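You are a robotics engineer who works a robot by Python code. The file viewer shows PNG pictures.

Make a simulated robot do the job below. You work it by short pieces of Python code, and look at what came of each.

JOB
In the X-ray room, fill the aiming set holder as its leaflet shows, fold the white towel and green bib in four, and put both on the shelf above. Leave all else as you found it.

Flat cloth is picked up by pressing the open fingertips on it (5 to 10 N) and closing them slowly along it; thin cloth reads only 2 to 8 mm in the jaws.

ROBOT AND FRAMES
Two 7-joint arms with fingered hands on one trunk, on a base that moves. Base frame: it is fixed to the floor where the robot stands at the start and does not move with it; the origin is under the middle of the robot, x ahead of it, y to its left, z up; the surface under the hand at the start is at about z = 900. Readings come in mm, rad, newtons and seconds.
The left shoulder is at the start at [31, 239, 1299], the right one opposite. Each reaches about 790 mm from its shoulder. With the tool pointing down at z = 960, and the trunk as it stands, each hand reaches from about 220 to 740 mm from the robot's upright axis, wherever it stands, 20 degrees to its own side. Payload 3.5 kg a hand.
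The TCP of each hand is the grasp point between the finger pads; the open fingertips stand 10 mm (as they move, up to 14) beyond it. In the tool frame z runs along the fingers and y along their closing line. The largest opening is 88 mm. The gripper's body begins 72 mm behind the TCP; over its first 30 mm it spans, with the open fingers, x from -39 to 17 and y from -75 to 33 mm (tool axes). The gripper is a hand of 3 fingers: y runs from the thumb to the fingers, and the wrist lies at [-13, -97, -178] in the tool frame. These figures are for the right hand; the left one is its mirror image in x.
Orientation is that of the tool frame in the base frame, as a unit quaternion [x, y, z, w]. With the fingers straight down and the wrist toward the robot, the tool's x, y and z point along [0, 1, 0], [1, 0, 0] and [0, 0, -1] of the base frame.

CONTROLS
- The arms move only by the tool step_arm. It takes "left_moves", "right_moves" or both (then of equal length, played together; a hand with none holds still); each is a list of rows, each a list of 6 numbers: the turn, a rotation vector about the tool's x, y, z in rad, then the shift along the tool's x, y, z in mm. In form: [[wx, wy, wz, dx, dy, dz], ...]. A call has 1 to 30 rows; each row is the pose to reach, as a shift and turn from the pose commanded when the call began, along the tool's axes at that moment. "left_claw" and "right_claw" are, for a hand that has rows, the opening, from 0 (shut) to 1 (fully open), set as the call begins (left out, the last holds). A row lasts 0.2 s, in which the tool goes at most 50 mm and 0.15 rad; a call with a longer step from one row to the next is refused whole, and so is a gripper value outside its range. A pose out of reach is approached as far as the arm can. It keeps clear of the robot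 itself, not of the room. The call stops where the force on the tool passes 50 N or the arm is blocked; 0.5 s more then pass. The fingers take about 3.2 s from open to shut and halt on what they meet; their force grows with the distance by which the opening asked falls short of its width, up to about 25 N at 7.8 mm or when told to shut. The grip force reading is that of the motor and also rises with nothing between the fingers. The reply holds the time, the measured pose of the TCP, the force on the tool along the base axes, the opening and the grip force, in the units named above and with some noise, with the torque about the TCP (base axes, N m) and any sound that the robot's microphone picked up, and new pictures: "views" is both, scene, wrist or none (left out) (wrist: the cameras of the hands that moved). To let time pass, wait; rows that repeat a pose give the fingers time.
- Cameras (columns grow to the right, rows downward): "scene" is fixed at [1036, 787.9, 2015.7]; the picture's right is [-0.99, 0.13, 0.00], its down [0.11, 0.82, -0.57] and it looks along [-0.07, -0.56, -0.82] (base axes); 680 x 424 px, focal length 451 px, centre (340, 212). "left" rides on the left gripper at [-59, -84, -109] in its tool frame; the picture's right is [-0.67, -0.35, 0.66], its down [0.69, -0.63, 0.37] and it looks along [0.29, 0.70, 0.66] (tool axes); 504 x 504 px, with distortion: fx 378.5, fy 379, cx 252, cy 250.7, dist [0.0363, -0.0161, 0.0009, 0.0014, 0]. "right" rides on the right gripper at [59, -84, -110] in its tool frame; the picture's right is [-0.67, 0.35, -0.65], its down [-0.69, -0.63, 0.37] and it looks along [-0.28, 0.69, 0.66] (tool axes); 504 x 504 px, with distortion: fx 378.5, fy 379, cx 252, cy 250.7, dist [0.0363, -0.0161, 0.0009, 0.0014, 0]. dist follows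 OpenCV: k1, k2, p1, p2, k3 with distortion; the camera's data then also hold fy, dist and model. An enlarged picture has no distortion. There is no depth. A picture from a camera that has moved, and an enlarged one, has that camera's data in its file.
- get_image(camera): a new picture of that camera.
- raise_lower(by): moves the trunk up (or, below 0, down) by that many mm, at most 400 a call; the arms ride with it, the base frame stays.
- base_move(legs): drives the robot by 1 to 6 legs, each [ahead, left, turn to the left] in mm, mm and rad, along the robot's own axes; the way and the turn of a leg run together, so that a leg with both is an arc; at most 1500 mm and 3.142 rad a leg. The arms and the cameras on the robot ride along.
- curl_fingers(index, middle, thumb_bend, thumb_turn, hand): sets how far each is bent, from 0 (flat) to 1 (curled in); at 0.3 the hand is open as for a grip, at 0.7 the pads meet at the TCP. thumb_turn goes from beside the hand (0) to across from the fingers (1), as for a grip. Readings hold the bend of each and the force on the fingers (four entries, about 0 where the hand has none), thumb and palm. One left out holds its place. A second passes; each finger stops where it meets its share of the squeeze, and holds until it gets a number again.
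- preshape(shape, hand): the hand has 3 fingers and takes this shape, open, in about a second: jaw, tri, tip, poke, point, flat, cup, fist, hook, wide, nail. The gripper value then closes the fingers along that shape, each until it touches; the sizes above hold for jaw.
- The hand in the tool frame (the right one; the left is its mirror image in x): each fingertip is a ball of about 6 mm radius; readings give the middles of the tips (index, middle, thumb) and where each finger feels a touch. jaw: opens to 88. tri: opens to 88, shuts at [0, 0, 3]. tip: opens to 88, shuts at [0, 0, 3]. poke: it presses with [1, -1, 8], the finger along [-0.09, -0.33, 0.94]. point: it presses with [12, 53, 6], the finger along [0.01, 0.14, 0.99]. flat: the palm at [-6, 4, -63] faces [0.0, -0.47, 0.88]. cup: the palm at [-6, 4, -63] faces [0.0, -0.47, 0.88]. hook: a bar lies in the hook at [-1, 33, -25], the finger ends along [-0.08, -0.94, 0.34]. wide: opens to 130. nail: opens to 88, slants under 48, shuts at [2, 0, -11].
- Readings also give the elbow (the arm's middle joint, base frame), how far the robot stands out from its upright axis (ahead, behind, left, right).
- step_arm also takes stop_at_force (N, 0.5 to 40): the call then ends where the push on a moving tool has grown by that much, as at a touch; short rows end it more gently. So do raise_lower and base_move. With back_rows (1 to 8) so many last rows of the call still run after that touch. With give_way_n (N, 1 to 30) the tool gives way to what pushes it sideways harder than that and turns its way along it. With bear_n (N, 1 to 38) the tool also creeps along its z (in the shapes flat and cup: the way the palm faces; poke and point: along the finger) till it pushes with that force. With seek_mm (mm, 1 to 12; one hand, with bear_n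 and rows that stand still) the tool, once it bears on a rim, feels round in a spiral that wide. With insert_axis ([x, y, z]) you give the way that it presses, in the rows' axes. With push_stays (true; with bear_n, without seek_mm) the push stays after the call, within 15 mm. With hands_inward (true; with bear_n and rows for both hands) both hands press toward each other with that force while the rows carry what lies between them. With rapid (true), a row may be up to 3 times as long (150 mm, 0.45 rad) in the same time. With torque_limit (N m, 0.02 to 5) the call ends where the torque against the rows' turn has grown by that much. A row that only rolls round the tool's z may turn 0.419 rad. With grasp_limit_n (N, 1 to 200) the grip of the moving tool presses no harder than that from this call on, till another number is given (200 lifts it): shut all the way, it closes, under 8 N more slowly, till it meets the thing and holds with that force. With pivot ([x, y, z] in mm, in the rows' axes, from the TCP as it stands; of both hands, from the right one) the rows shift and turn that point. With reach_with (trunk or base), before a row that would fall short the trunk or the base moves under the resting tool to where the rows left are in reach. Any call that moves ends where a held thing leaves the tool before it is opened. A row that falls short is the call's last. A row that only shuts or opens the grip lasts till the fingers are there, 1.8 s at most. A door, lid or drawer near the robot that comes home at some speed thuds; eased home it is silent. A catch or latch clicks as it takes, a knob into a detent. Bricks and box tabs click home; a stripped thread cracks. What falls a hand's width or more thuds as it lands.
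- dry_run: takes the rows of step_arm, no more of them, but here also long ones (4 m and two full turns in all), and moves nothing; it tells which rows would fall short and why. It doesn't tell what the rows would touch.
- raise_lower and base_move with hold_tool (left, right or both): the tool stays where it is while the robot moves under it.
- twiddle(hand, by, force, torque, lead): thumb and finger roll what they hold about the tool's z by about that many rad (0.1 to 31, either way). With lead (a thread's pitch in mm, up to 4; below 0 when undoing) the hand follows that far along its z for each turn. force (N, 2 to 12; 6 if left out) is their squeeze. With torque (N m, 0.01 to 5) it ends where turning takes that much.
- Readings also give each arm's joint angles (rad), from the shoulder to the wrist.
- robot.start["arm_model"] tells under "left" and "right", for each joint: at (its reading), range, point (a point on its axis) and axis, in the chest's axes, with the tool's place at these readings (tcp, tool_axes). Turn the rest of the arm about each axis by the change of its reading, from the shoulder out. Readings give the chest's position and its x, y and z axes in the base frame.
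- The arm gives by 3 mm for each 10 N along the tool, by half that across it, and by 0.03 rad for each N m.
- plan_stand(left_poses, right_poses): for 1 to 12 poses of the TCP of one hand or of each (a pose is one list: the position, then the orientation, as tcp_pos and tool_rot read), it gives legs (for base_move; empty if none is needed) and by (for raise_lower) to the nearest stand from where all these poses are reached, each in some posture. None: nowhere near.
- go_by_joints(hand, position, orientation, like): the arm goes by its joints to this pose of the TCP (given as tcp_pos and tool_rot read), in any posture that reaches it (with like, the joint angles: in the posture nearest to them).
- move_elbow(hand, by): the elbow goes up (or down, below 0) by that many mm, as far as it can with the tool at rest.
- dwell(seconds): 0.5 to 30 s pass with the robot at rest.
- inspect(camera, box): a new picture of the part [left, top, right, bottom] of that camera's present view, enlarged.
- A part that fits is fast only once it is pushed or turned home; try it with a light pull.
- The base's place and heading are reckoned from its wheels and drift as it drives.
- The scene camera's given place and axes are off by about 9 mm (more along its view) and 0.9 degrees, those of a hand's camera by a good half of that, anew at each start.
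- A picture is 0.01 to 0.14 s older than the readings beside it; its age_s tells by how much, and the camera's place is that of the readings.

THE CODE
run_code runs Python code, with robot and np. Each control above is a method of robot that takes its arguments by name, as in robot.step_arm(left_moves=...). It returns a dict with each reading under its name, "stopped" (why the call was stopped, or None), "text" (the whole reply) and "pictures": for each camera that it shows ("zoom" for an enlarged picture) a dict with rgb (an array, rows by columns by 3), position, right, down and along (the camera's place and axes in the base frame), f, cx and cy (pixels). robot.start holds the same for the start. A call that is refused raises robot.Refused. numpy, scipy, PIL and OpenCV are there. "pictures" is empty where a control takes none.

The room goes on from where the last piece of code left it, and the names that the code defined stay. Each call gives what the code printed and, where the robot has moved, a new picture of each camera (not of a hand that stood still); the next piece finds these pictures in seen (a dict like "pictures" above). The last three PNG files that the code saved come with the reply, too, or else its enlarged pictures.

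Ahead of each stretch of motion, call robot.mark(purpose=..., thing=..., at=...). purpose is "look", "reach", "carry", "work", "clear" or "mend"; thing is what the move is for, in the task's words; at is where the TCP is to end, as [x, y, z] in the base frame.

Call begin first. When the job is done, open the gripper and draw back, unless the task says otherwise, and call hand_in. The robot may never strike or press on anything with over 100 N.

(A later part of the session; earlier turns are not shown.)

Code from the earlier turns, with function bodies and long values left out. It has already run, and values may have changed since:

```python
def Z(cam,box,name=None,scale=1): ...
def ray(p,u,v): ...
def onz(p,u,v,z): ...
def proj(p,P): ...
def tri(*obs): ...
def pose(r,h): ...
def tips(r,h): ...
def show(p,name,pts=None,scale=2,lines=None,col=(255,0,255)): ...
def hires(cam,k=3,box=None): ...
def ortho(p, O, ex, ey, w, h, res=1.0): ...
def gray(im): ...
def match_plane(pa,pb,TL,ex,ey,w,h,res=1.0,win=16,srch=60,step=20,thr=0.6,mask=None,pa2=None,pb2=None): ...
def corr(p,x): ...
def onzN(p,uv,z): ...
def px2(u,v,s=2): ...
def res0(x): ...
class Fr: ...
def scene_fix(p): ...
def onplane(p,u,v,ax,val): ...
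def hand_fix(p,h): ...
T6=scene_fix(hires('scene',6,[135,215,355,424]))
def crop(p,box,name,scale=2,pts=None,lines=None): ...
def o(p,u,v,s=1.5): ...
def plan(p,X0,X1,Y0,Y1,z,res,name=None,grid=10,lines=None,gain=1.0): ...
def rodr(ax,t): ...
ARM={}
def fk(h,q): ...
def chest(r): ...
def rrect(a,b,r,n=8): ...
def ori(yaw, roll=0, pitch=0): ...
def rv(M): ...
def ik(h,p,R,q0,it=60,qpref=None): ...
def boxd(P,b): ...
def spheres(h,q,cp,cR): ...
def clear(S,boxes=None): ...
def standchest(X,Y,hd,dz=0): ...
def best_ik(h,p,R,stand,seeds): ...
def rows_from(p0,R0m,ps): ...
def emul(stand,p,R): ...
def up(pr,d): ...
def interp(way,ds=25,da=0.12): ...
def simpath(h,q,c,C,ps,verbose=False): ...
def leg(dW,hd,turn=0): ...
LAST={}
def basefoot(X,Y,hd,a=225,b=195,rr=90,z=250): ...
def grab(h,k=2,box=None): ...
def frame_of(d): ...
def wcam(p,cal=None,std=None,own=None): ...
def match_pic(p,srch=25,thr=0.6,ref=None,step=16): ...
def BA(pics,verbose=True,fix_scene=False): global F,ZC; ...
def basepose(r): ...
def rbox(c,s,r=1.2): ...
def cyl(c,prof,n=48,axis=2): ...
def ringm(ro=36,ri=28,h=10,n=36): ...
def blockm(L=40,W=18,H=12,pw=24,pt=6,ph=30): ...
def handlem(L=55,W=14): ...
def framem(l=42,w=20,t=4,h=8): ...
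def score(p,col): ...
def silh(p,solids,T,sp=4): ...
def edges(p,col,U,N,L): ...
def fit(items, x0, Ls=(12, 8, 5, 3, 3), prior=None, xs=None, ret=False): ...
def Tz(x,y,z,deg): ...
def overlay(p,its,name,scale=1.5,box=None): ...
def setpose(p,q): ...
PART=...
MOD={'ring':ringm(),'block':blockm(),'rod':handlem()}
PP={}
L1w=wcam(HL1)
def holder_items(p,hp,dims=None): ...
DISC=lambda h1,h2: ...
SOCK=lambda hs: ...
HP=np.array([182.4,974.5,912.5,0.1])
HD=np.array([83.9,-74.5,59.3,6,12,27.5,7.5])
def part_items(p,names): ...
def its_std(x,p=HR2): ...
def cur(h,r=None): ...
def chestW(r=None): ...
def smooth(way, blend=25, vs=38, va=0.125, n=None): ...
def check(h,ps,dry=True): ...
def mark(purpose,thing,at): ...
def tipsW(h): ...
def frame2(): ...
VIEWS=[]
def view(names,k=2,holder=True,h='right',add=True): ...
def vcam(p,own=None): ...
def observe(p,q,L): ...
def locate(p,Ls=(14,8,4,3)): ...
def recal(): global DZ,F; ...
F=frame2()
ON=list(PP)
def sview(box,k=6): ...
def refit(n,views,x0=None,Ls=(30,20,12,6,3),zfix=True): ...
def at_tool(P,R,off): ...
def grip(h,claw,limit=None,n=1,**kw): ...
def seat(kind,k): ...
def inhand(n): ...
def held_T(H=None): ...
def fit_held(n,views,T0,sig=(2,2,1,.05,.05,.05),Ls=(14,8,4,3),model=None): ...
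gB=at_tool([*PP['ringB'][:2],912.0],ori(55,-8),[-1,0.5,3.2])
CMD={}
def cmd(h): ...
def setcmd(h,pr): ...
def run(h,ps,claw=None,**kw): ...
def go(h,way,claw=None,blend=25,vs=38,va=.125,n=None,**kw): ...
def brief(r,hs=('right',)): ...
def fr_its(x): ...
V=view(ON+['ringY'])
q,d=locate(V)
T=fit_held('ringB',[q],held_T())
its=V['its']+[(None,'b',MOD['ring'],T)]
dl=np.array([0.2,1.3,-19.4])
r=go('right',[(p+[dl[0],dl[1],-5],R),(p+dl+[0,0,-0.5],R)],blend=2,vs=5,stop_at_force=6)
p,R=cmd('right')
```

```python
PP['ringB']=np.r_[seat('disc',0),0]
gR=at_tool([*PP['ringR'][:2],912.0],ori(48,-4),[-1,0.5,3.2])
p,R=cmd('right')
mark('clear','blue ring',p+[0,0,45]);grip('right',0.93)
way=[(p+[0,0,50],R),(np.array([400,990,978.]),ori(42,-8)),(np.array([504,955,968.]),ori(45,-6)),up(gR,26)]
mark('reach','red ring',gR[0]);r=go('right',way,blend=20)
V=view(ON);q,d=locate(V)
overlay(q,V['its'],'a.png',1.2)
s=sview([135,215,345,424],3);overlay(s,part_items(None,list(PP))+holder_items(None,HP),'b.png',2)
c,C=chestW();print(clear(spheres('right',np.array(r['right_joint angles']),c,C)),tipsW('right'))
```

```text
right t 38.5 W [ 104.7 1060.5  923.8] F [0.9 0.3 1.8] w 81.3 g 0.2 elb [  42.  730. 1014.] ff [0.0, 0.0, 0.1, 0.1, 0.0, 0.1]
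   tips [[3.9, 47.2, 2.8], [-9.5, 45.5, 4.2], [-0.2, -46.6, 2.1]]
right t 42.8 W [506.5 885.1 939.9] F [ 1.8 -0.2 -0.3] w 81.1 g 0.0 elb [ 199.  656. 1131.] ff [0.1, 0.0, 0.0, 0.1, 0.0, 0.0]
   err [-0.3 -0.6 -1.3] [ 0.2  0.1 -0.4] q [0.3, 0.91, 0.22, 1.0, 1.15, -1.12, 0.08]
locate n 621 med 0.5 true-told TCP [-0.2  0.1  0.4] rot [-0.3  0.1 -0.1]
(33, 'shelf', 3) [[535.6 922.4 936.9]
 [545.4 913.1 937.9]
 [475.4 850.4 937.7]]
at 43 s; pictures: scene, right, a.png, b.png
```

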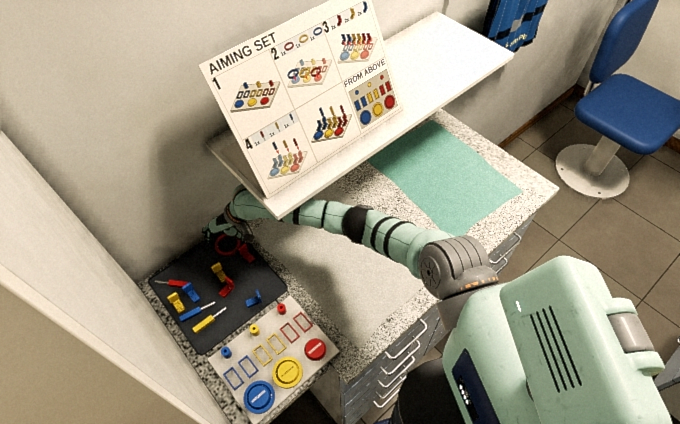

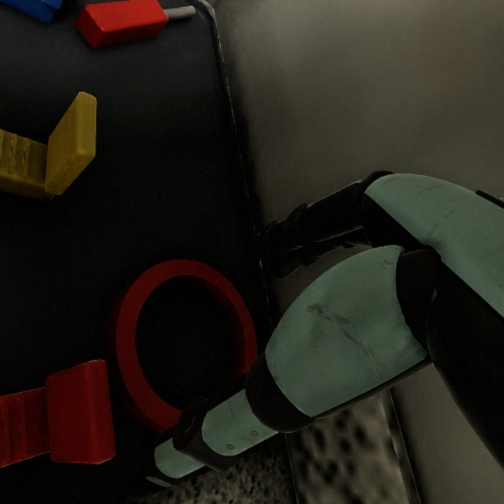

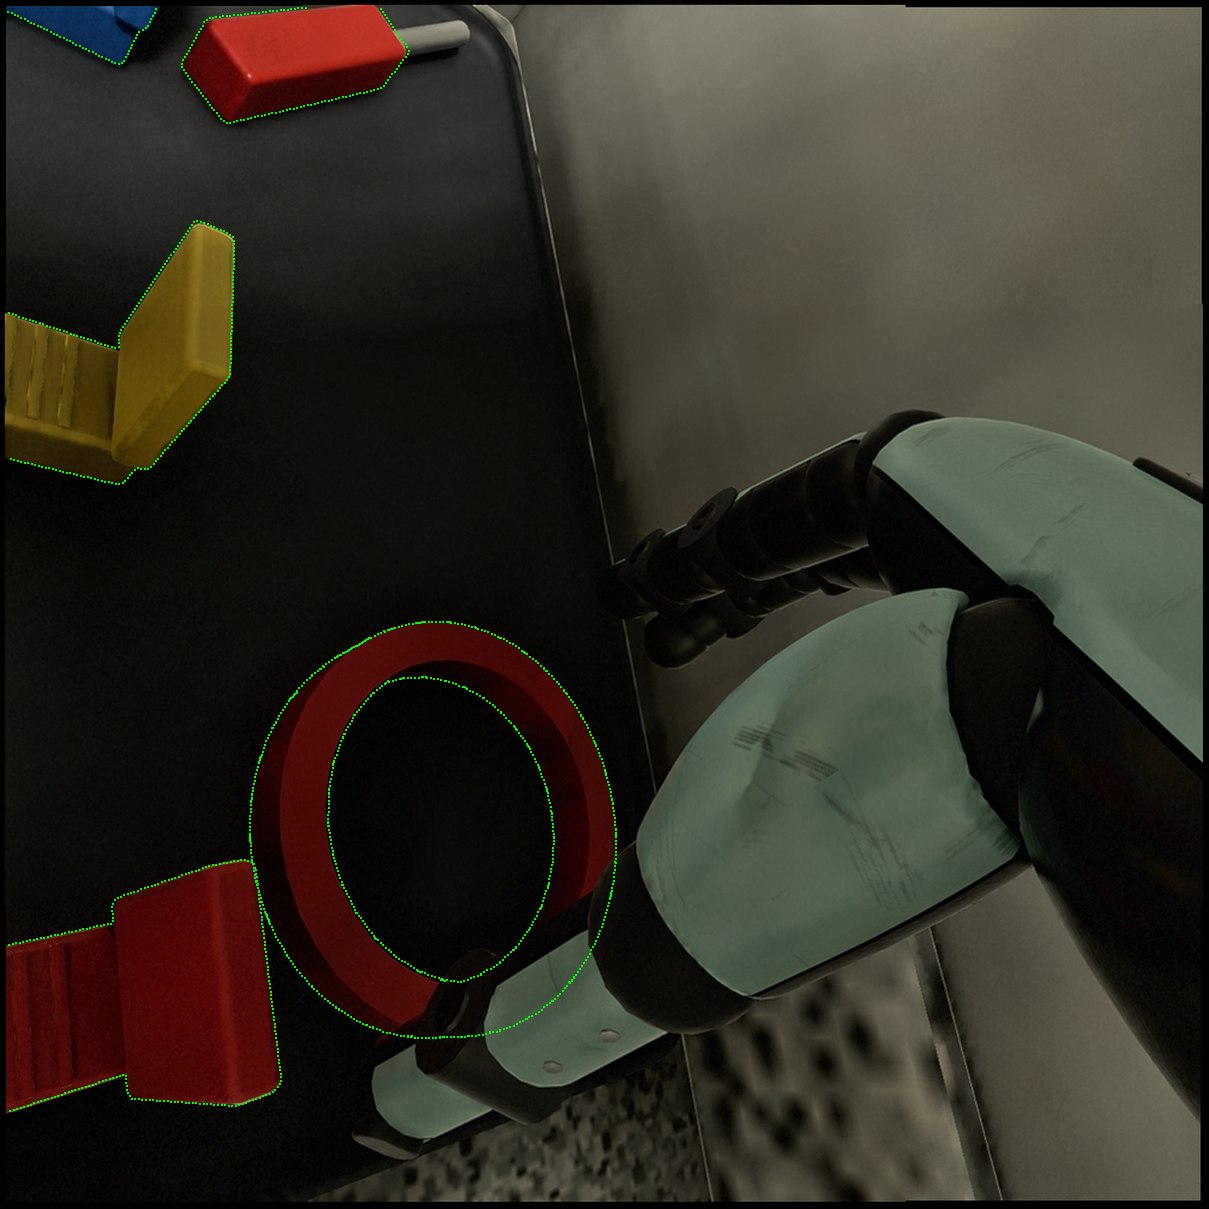

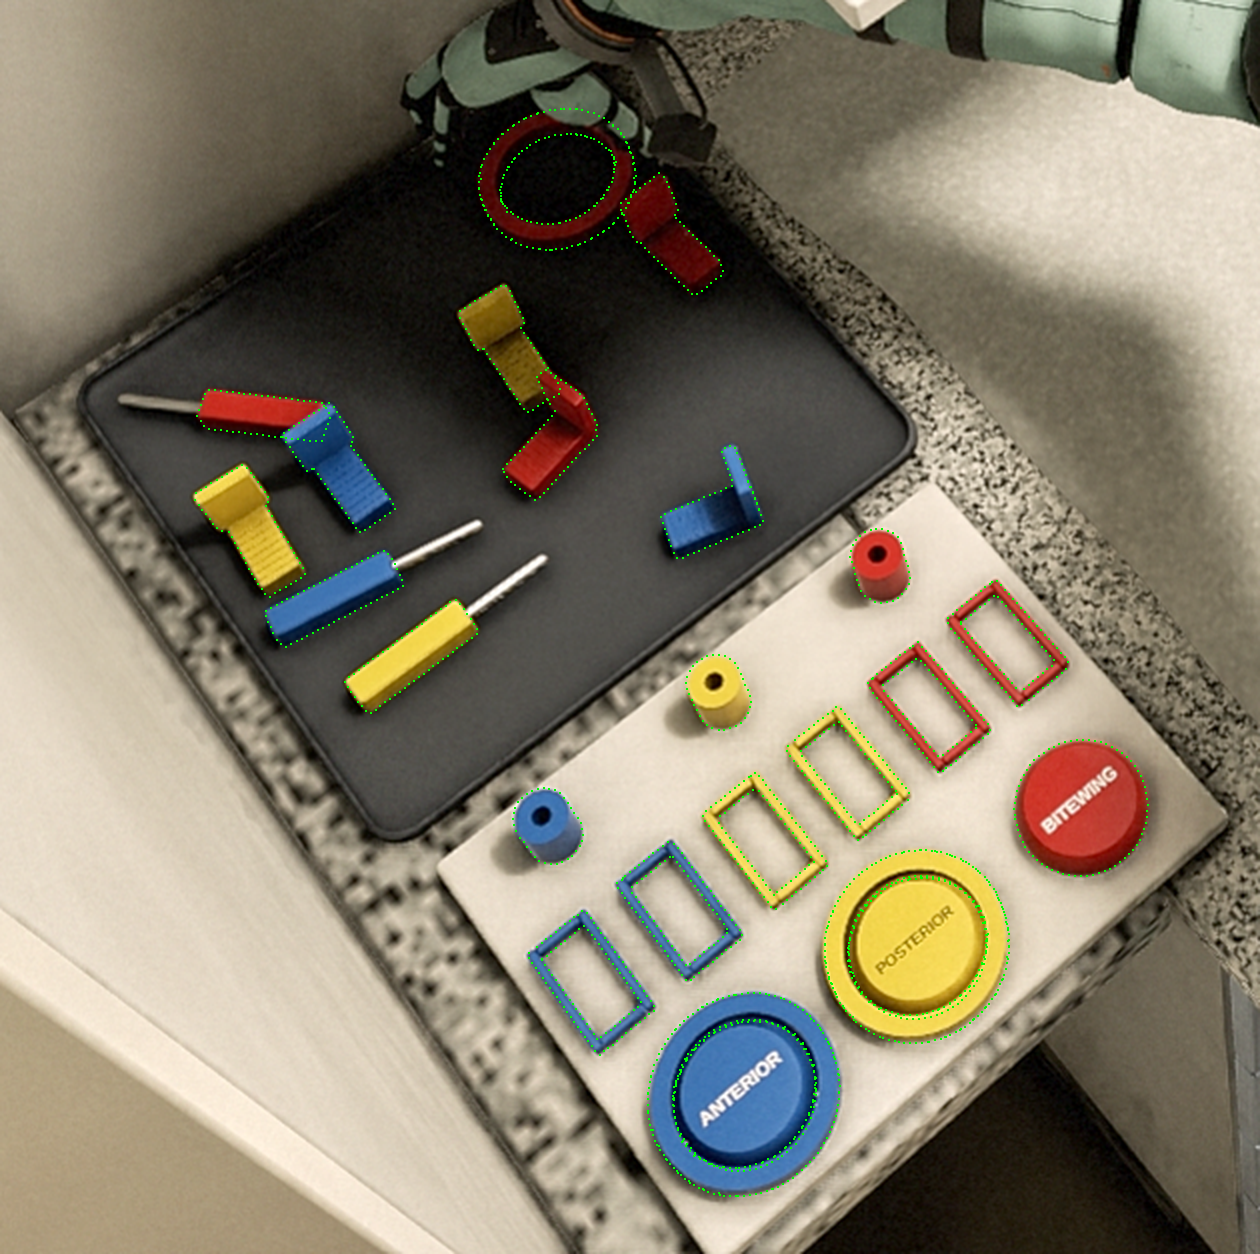

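```python
g2=(gR[0]+[0,0,0.7],gR[1])
r=go('right',[g2],vs=12)
r=grip('right',0,10)
if 62<r['right_width']<73:
    HELD=inhand('ringR');print(HELD[1]);ON.remove('ringR')
    p,R=cmd('right');dR=at_tool(seat('disc',2),ori(40,-4),HELD[1]+[0,0.3,0])
    way=[(p+[0,0,22],R),(p+[0,55,55],ori(42,-4)),(np.array([330,935,970.]),ori(38,-4)),(dR[0]+[40,6,44],ori(38,-4)),up(dR,19)]
    ps=smooth([cmd('right')]+way,blend=16,vs=32)
    if check('right',ps)>8:
        mark('carry','red ring',dR[0]);r=run('right',ps);print(r['right_fingertips'])
        V=view(ON+['ringY','ringB'],add=False);V['its']=[i for k,i in enumerate(V['its']) if k not in(0,4,8)]
        q,d=locate(V);s=sview([270,315,360,400],5)
        T=fit_held('ringR',[q,s],held_T());print(T[1],seat('disc',2))
        its=V['its']+[(None,'r',MOD['ring'],T)]
        overlay(q,its,'a.png',1.2);overlay(s,its,'b.png',2)
```

```text
right t 44.0 W [506.2 884.9 915.2] F [2.2 1.8 0.9] w 81.1 g 0.1 elb [ 195.  663. 1125.] ff [0.0, 0.0, 0.1, 0.0, 0.0, 0.1]
   err [-0.7 -0.7 -0.7] [ 0.2  0.1 -0.4] q [0.31, 0.88, 0.2, 0.93, 1.13, -1.05, 0.01]
right t 45.5 W [506.2 884.9 915.3] F [2.1 1.8 0.8] w 67.5 g 9.8 elb [ 195.  663. 1125.] ff [5.4, 3.2, 0.1, 0.0, 8.8, 0.0]
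   tips [[5.9, 40.4, 4.0], [-9.4, 38.9, 3.2], [0.3, -38.5, 2.9]]
[-0.5  1.5 11. ]
sim err 0.3 {'wall': (42, 5, 1), 'shelf': (22, 22, 3), 'splash': (34, 5, 0), 'leaflet': (46, 22, 3)} q [-0.26  0.47 -0.25  2.44  0.52 -1.97  1.42] q4 0.94 2.44
dry: every row is in reach
right t 50.0 W [105.2 890.9 942.5] F [2.  1.  1.1] w 67.2 g 10.3 elb [  33.  557. 1027.] ff [6.2, 3.1, 0.0, 0.0, 9.0, 0.1]
   err [-0.7  0.6  0.1] [0.1 0.1 0. ] q [-0.26, 0.47, -0.25, 2.44, 0.52, -1.97, 1.42]
[[5.1, 38.8, 3.7], [-8.2, 39.7, 3.5], [0.3, -38.5, 2.9]]
locate n 1152 med 0.75 true-told TCP [-0.4 -0.5  0. ] rot [ 0.2  0.1 -0. ]
held ringR shift [ 0.3 -1.7 -0.3] rot [-0.3 -1.5 -3.1] ([280, 131], 0.33)
[107.4 889.2 931.2] [108.  890.5 912.5]
at 50 s; pictures: scene, right, a.png, b.png
```

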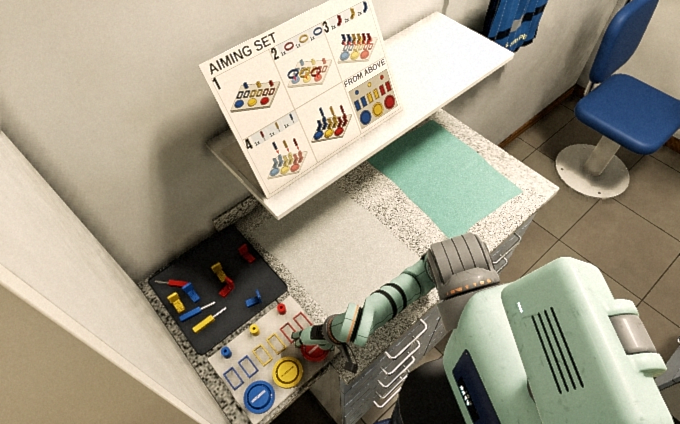

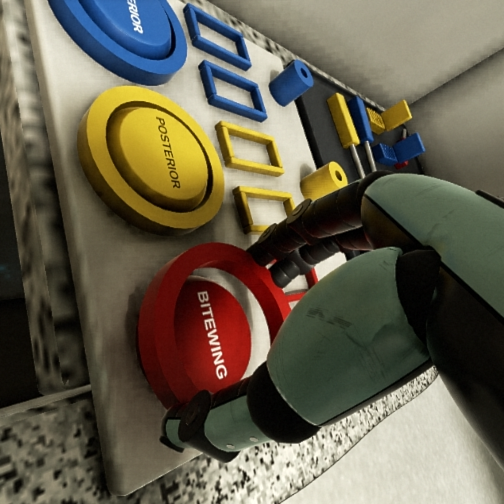

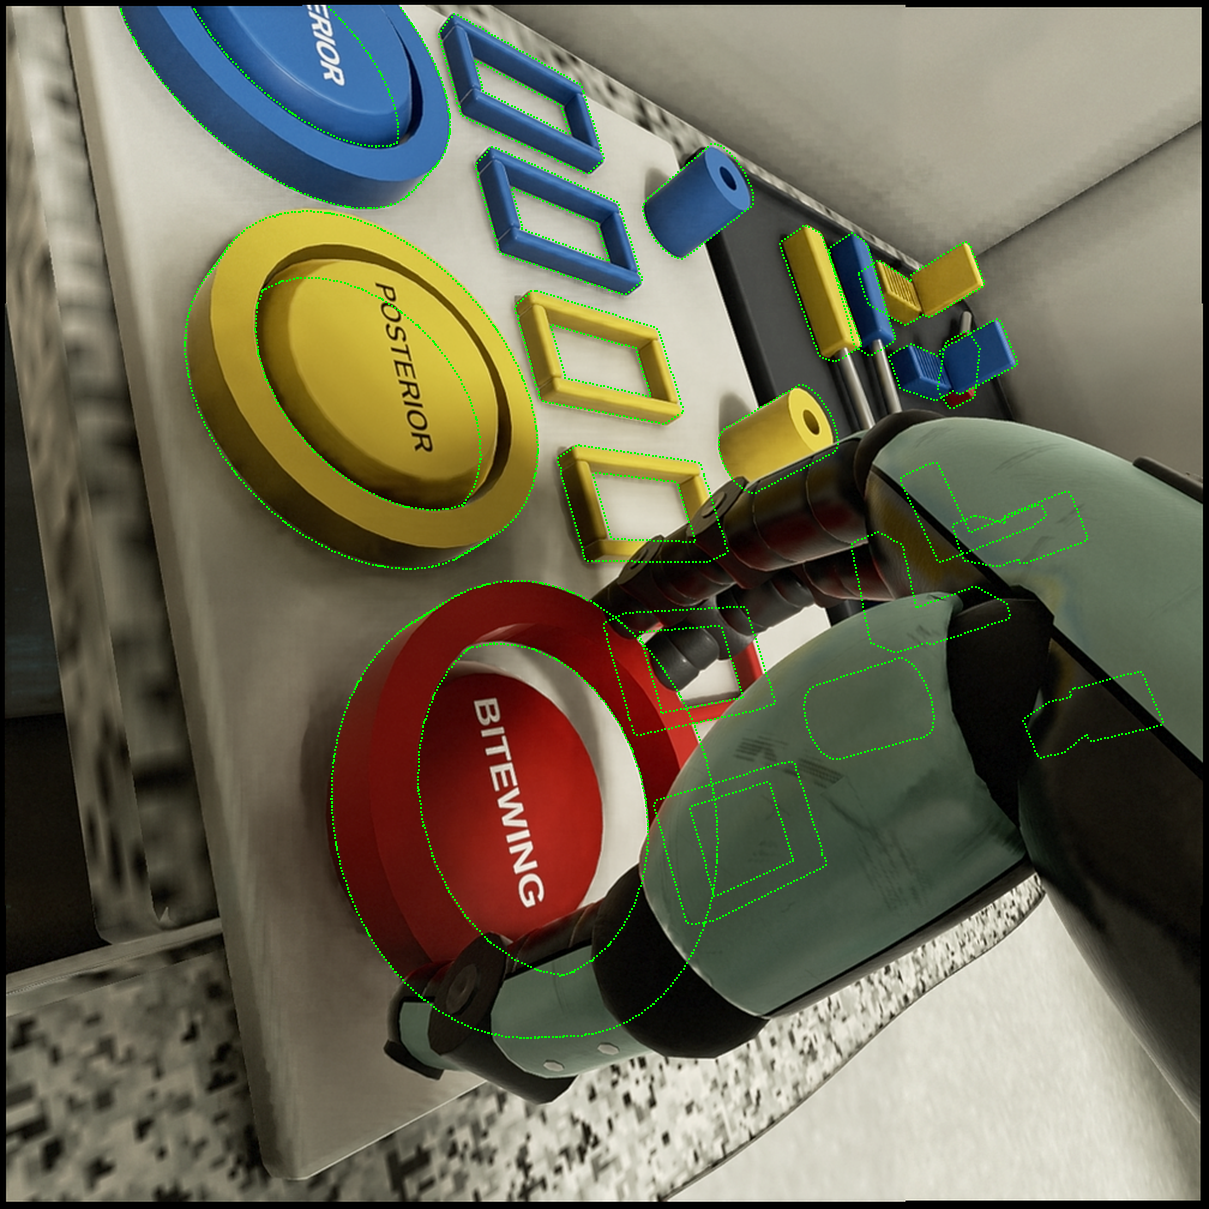

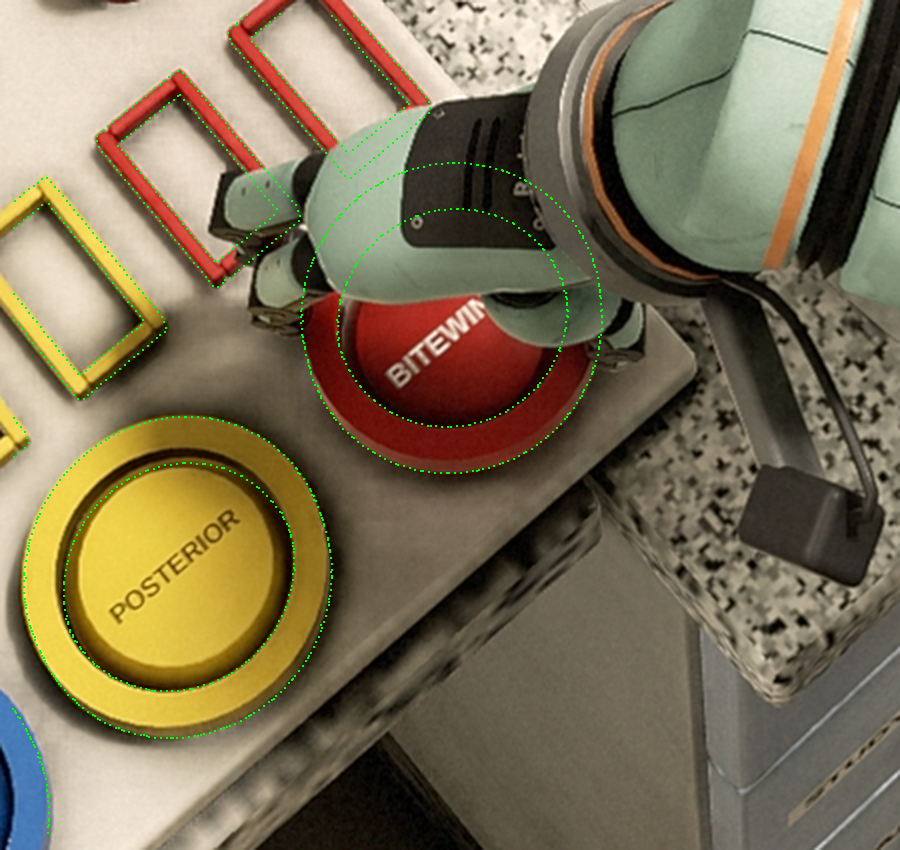

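```python
p,R=cmd('right');dl=seat('disc',2)-T[1]
r=go('right',[(p+[dl[0]-.3,dl[1],-5],R),(p+dl+[-.3,0,-0.8],R)],blend=2,vs=5,stop_at_force=6)
PP['ringR']=np.r_[seat('disc',2),0]
def block_grasp(bp,roll=0,rev=False,hz=31.5):
    Rm,t=Tz(*bp);P=t+Rm@[17,0,hz];R=ori(bp[3]+(180 if rev else 0),roll);return at_tool(P,R,[-1,0,4])
def frame_pose(k): return np.r_[seat('frame',k),HP[3]]
def mid(a,b,z,yaw,roll): return (np.r_[((a[0]+b[0])/2)[:2],z],ori(yaw,roll))
p,R=cmd('right');c,C=chestW();q0=np.array(r['right_joint angles'])
for n,k,roll,rev in [('B2',1,10,False),('B2',1,0,True),('R2',4,0,False),('R2',4,-10,False),('R2',4,0,True),('R1',5,0,False),('R1',5,-10,False),('Y2',3,0,False),('Y1',2,24,False),('B1',0,24,False)]:
    g=block_grasp(PP[n],roll,rev);f=block_grasp(frame_pose(k),roll,rev)
    y1=PP[n][3]+(180 if rev else 0);y2=180 if rev else 0
    way=[(p,R),(p+[0,0,45],R),mid((p,R),g,975,(40+y1)/2,roll),up(g,28),g,up(g,46),mid(g,f,988,(y1+y2)/2,roll),up(f,40),f]
    ps=smooth(way);q,e,w,Q=simpath('right',q0,c,C,ps)
    m=np.minimum(Q-ARM['right']['rng'][:,0],ARM['right']['rng'][:,1]-Q)[6:].min(0)
    with np.printoptions(precision=2): print(n,roll,rev,e,w,'margins',m)
```

```text
right t 51.5 W [106.4 892.  923.3] F [2.5 1.3 1.1] w 66.0 g 10.3 elb [  36.  550. 1030.] ff [5.8, 3.3, 0.1, 0.0, 9.0, 0.1]
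   err [0.2 0.5 0.4] [0.1 0.1 0. ] q [-0.27, 0.49, -0.28, 2.39, 0.46, -1.87, 1.42]
B2 10 False 2.7 {'holder': (58, 9, 0), 'cupboard': (25, 4, 34)} margins [1.07 0.05 1.19 0.16 2.13 0.5  0.1 ]
B2 0 True 4.6 {'holder': (58, 9, 0), 'counter': (49, 15, 2), 'shelf': (-10, 3, 9), 'leaflet': (22, 3, 9), 'cupboard': (33, 3, 23)} margins [1.16 0.96 2.14 0.67 0.53 0.37 2.11]
R2 0 False 2.0 {'holder': (58, 9, 0), 'cupboard': (42, 3, 18)} margins [1.2  0.23 1.57 0.3  2.49 0.58 0.42]
R2 -10 False 410.6 {'holder': (54, 9, 31), 'counter': (58, 15, 6), 'cupboard': (-96, 3, 26), 'shelf': (58, 17, 18)} margins [1.29 0.3  0.05 0.05 1.   0.05 0.05]
R2 0 True 3.6 {'holder': (58, 9, 0), 'counter': (49, 15, 2), 'shelf': (3, 3, 12), 'leaflet': (27, 3, 12)} margins [1.16 0.98 2.18 0.63 0.34 0.34 2.24]
R1 0 False 4.6 {'holder': (58, 9, 0), 'counter': (43, 15, 4), 'shelf': (-4, 3, 12), 'leaflet': (21, 3, 12)} margins [1.08 0.33 1.96 0.2  2.24 0.64 1.64]
R1 -10 False 3.9 {'holder': (58, 9, 0), 'counter': (42, 15, 4), 'shelf': (18, 3, 12), 'leaflet': (41, 3, 12)} margins [1.16 0.32 2.03 0.28 2.39 0.53 1.65]
Y2 0 False 2.4 {'holder': (58, 9, 0), 'counter': (42, 15, 4), 'shelf': (54, 3, 7)} margins [1.29 0.31 2.09 0.43 2.38 0.65 1.53]
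Y1 24 False 2.1 {'holder': (58, 9, 0), 'counter': (42, 15, 4), 'cupboard': (15, 4, 12)} margins [1.19 0.26 2.09 0.39 2.23 1.1  1.58]
B1 24 False 2.6 {'holder': (58, 9, 0), 'counter': (42, 15, 4), 'shelf': (49, 3, 7), 'cupboard': (26, 4, 20)} margins [1.26 0.27 2.06 0.53 2.16 1.15 1.46]
at 52 s; pictures: scene, right
```

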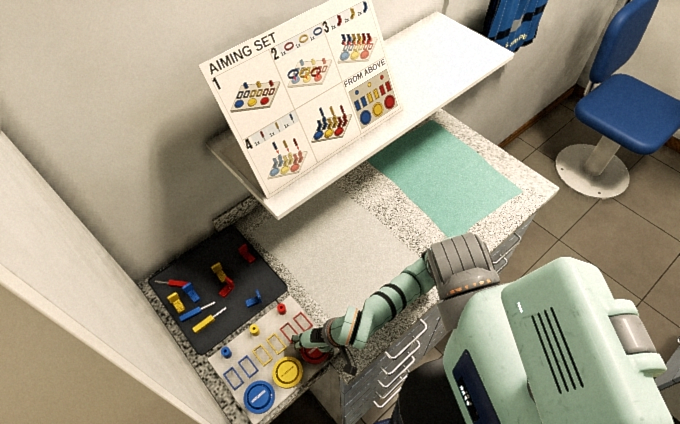

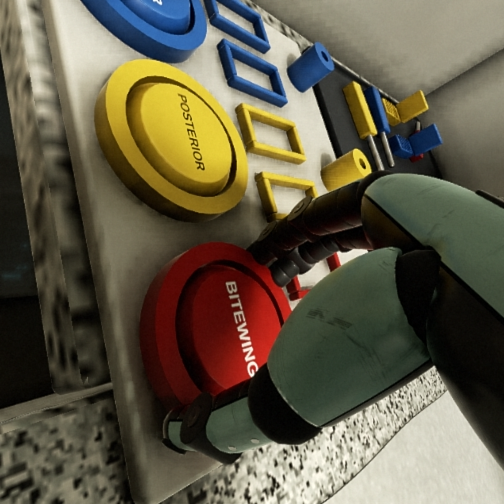

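```python
p,R=cmd('right')
mark('clear','red ring',p+[0,0,24]);grip('right',0.93)
go('right',[(p+[2,2,24],R)],vs=20)
g=block_grasp(PP['Y2'],0)
mark('reach','yellow bite block',g[0])
r=go('right',[(p+[30,12,52],ori(33,-3)),(np.array([400,950,980.]),ori(2)),up(g,26)],claw=0.3,blend=25)
print(r['right_fingertips'])
V=view(ON);q,d=locate(V);recal();q,d=locate(V)
overlay(q,V['its'],'a.png',1.2)
s=sview([135,215,345,424],3);overlay(s,part_items(None,list(PP))+holder_items(None,HP),'b.png',2)
print(tipsW('right'))
```

```text
right t 52.7 W [106.4 891.9 922.8] F [2.3 1.2 1.2] w 81.3 g 0.0 elb [  36.  550. 1030.] ff [0.0, 0.0, 0.1, 0.0, 0.0, 0.0]
   tips [[5.0, 47.5, 2.2], [-9.1, 47.1, 3.8], [0.5, -46.7, 1.8]]
right t 53.7 W [107.8 894.2 947. ] F [1.  0.7 1.4] w 81.1 g 0.1 elb [  30.  562. 1024.] ff [0.1, 0.1, 0.0, 0.1, 0.1, 0.0]
   err [-0.4  0.7  0.1] [0.2 0.1 0. ] q [-0.25, 0.45, -0.23, 2.45, 0.54, -1.99, 1.4]
right t 56.4 W [451.6 951.4 965.3] F [ 0.8 -0.5 -0.7] w 28.2 g 0.0 elb [ 166.  731. 1097.] ff [0.0, 0.0, 0.0, 0.1, 0.0, 0.1]
   err [ 0.2 -1.1 -1. ] [0.  0.1 0.1] q [0.46, 0.65, 0.2, 1.25, 0.53, -1.74, 1.47]
[[5.3, 19.1, 2.3], [-9.7, 18.8, 4.0], [0.1, -20.0, 2.1]]
locate n 442 med 0.41 true-told TCP [ 0.3 -0.   0.1] rot [ 0.  -0.1 -0. ]
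mount [4.79 0.11 3.29] [ 0.55 -0.41  0.39] stand [-1.41  7.05] 0.69 DZ -0.02
[[ 0.24  0.11  0.58 -0.01 -0.08 -0.  ]
 [-0.01  0.06  0.03  0.01  0.02  0.06]
 [-0.21  0.23 -0.41  0.02  0.07 -0.06]
 [-0.08  0.05 -0.21  0.03 -0.03  0.02]
 [ 0.07 -0.35 -0.13 -0.08 -0.03 -0.05]
 [ 0.06 -0.08  0.15  0.02  0.03  0.04]]
locate n 442 med 0.42 true-told TCP [ 0.2 -0.1  0. ] rot [ 0.  -0.1 -0. ]
[[471.1 955.3 963. ]
 [469.7 940.4 961.3]
 [431.7 952.8 963.3]]
at 56 s; pictures: scene, right, a.png, b.png
```

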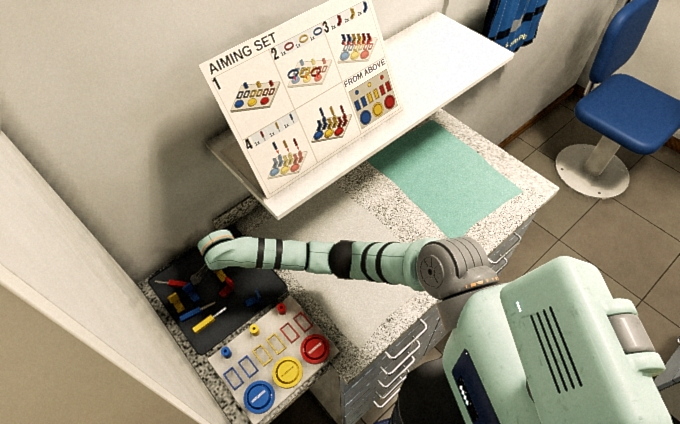

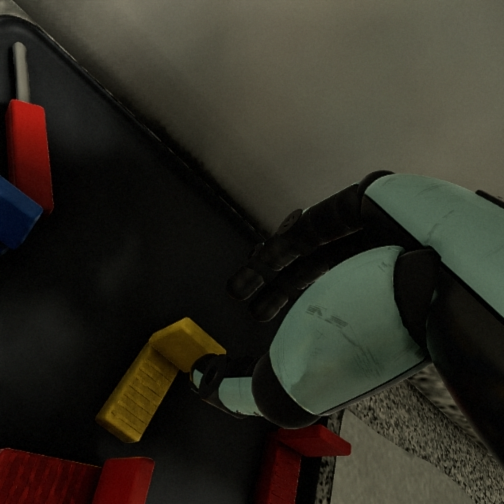

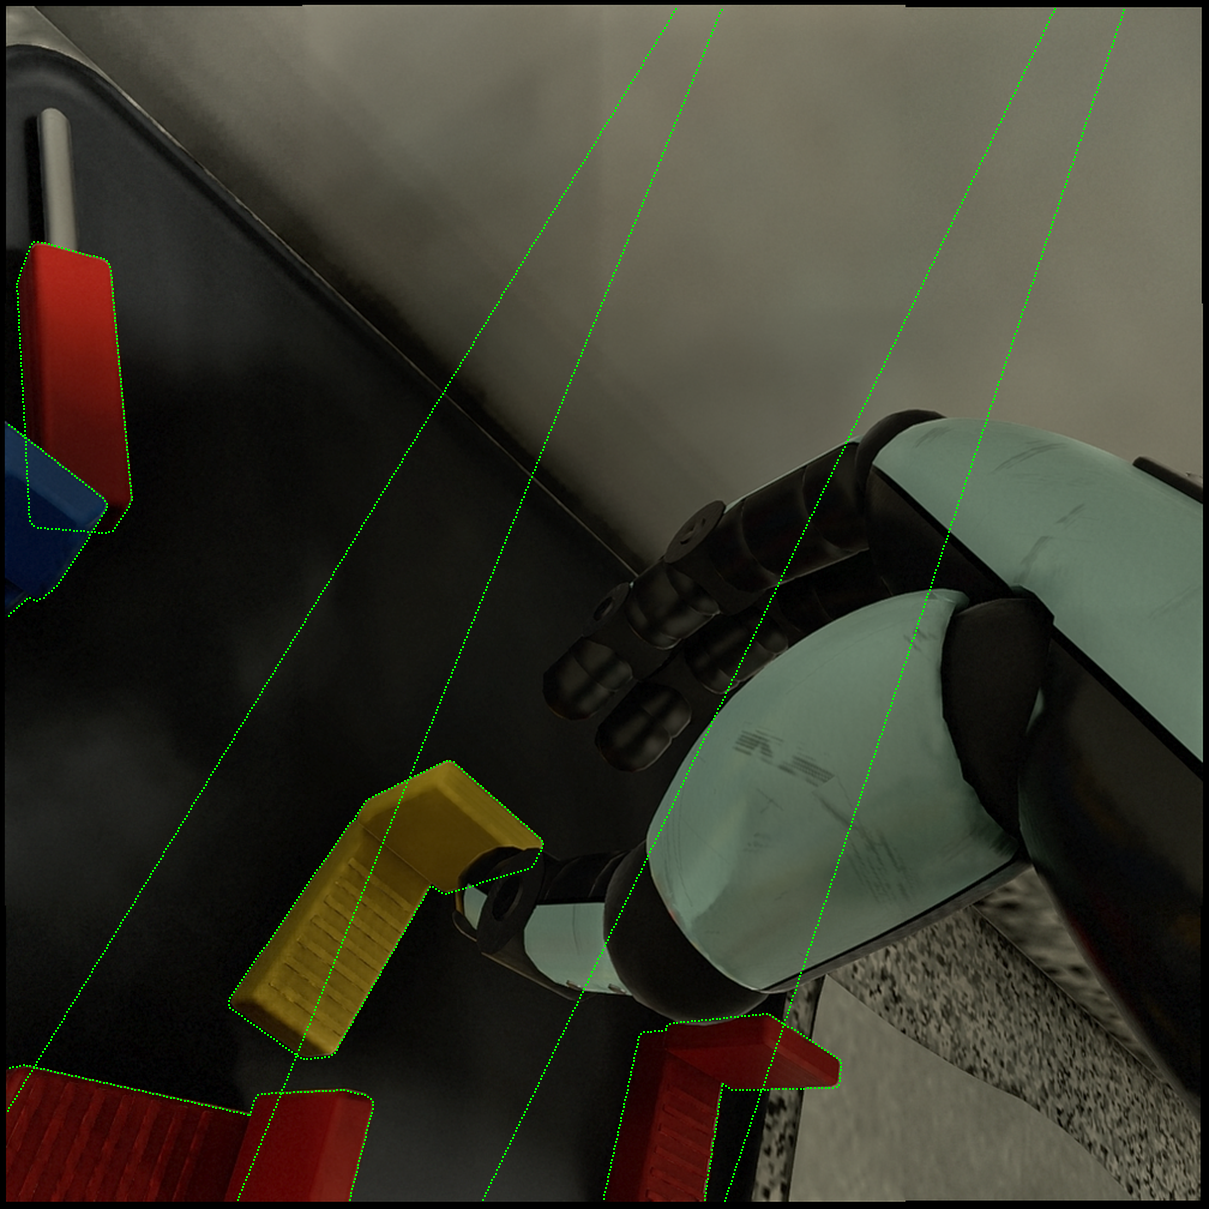

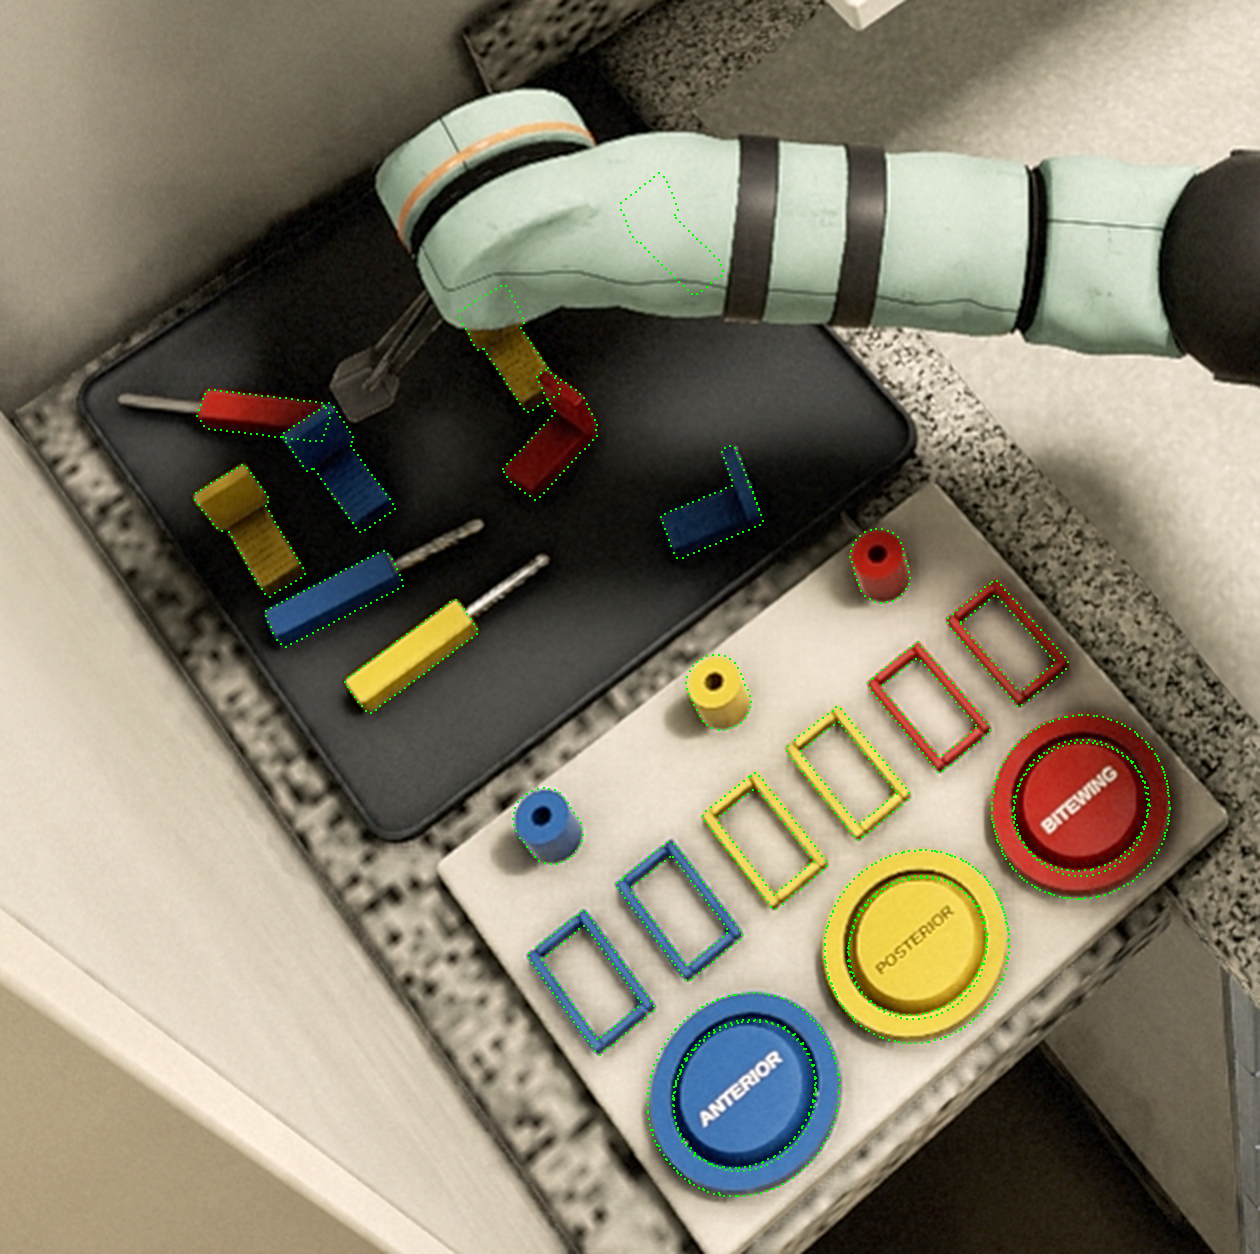

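```python
_ov=overlay
def overlay(p,its,name,scale=1.5,box=None):
    its=[i for i in its if (i[3][1]-p['position'])@p['along']>0.55*np.linalg.norm(i[3][1]-p['position'])];_ov(p,its,name,scale,box)
def comp(g,h='right',k=1.0):
    # add the present tracking error back in
    (pc,Rc),(pm,Rm)=cmd(h),cur(h);return (g[0]+k*(pc-pm),Rc@Rm.T@g[1])
def block_grasp(bp,roll=0,rev=False,hz=31.5):
    Rm,t=Tz(*bp);P=t+Rm@[17,0,hz];R=ori(bp[3]+(180 if rev else 0),roll);return at_tool(P,R,[-1.7,-0.4,3])
g=comp(block_grasp(PP['Y2'],0),k=.7)
r=go('right',[g],vs=14)
r=grip('right',0,10);print(r['right_touch'],tipsW('right'))
```

```text
right t 57.9 W [451.8 953.3 939.3] F [ 1.2 -1.6  0.8] w 28.2 g 0.1 elb [ 165.  729. 1095.] ff [0.0, 0.0, 0.0, 0.0, 0.0, 0.0]
   err [ 0.1 -0.7 -0.7] [0.2 0.2 0.1] q [0.45, 0.65, 0.14, 1.18, 0.51, -1.65, 1.48]
right t 59.9 W [451.8 953.3 939.2] F [ 1.2 -1.6  1. ] w 3.7 g 10.3 elb [ 165.  729. 1095.] ff [5.3, 2.9, 0.0, 0.1, 8.1, 0.0]
   tips [[5.3, 5.5, 2.7], [-9.2, 5.9, 2.8], [-0.5, -8.2, 1.6]]
[[5.4, 2.1, 2.6], [-9.3, 2.0, 3.2], [0.0, -4.5, 2.4]] [[457.7 958.3 936.5]
 [457.1 943.8 936.4]
 [443.6 953.4 937.6]]
at 60 s; pictures: scene, right
```

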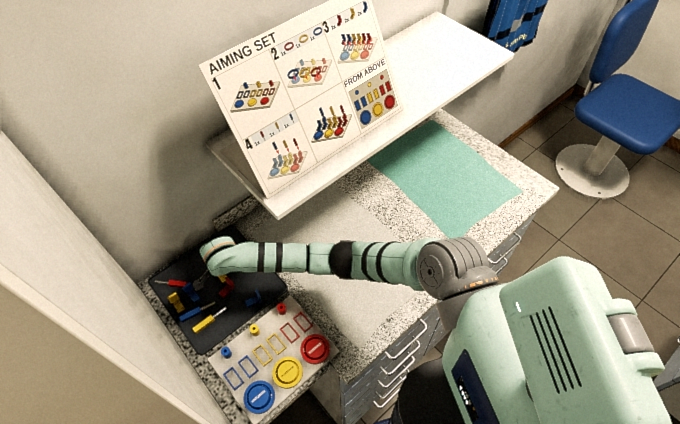

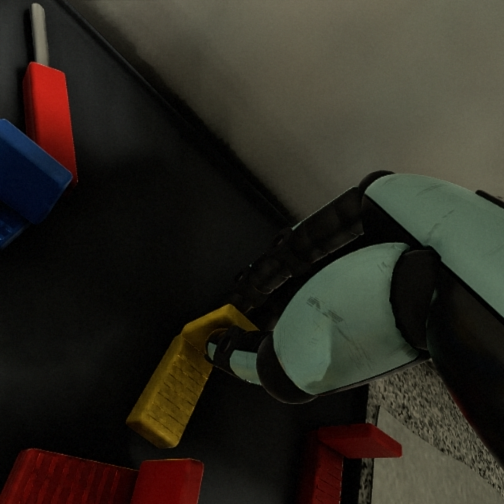

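```python
def cam_tool(q,h='right',p=None):
    # tool pose implied by a located camera q (raw picture p)
    a=vcam(p);Ra,Rb=[np.stack([c_['right'],c_['down'],c_['along']],1) for c_ in(a,q)]
    pt,Rt=F.toW(p['tool'][0]),(F.R.inv()*p['tool'][1]).as_matrix()
    return q['position']+Rb@Ra.T@(pt-a['position']),Rb@Ra.T@Rt
def measure_held(n,T0,name=None,sig=(2,2,2,.08,.08,.08),k=3,box=(90,260,290,480),Ls=(18,10,5,3)):
    p=hires('right',k,box);p['tool']=pose(LAST['r'],'right');q=vcam(p)
    T=fit_held(n,[q],T0,sig,Ls);pt,Rt=cur('right')
    if name: overlay(q,[(None,PART[n][0],MOD[PART[n][1]],T)],name,1.6)
    return Rt.T@T[0],Rt.T@(T[1]-pt)
def tool_for(T,H): 
    R=T[0]@H[0].T;return T[1]-R@H[1],R
def carry_block(n,k,lift=53,via=None,hov=14):
    global HELD
    HELD=measure_held(n,Tz(*PP[n]),'c.png',sig=(1,1,.3,.05,.05,.05));ON.remove(n)
    f=tool_for(Tz(*frame_pose(k)),HELD);p,R=cmd('right')
    way=[(p+[0,0,lift],R)]+(via or [])+[(f[0]+[22,0,45],f[1]),up(f,hov)]
    ps=smooth([cmd('right')]+way,blend=14,vs=32)
    if check('right',ps)>8:
        mark('carry',NAME[n],f[0]);run('right',ps);return True
NAME={k:{'Y':'yellow','B':'blue','R':'red'}[k[0]]+' bite block' for k in('Y1','Y2','B1','B2','R1','R2')}
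PLACED=['ringY','ringB','ringR']
def look_block(n,k):
    global HELD
    V=view(ON+[m for m in PLACED if not m.startswith('ring')],add=False)
    fk_=[2,3,6,7,10,11];used=[fk_[j] for j in USED]
    V['its']=[i for j,i in enumerate(V['its']) if j not in [0,4,8]+used]+part_items(None,['ringY','ringB','ringR'])
    q,d=locate(V)
    H0=HELD;HELD=measure_held(n,held_T(),'b.png',sig=(1,1,1,.05,.05,.05),Ls=(8,5,3))
    pt,Rt=cam_tool(q,p=V);T=(Rt@HELD[0],pt+Rt@HELD[1]);Tf=Tz(*frame_pose(k))
    print('block',T[1],'target',Tf[1],'rot',np.degrees(rv(T[0]@Tf[0].T)))
    overlay(q,V['its']+[(None,PART[n][0],MOD['block'],T)],'a.png',1.2);return T,Tf
USED=[]
if carry_block('Y2',3): T,Tf=look_block('Y2',3)
```

```text
held Y2 shift [ 2.2 -0.8 -0.3] rot [ 1.2 -5.   3.8] ([199], 0.53)
sim err 0.2 {'shelf': (43, 21, 2), 'counter': (51, 15, 11)} q [ 0.2   0.09  0.12  2.01  0.5  -2.47  1.86] q4 1.19 2.01
dry: every row is in reach
right t 63.3 W [199.8 956.  959.8] F [ 2.6 -0.5 -0.4] w 3.6 g 9.4 elb [   2.  732. 1004.] ff [5.6, 2.8, 0.0, 0.0, 8.5, 0.2]
   err [-0.8  0.1  0.1] [0.1 0.  0. ] q [0.2, 0.08, 0.12, 2.02, 0.49, -2.48, 1.85]
locate n 1404 med 0.66 true-told TCP [-0.2 -0.2  0.3] rot [-0.1 -0.1  0. ]
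held Y2 shift [-4.  -0.2  0.3] rot [-1.9  7.5 -3.2] ([222], 0.12)
block [177.4 953.3 927.2] target [182.4 953.5 912.5] rot [-1.9  7.5 -3.2]
at 63 s; pictures: scene, right, c.png, b.png, a.png
```

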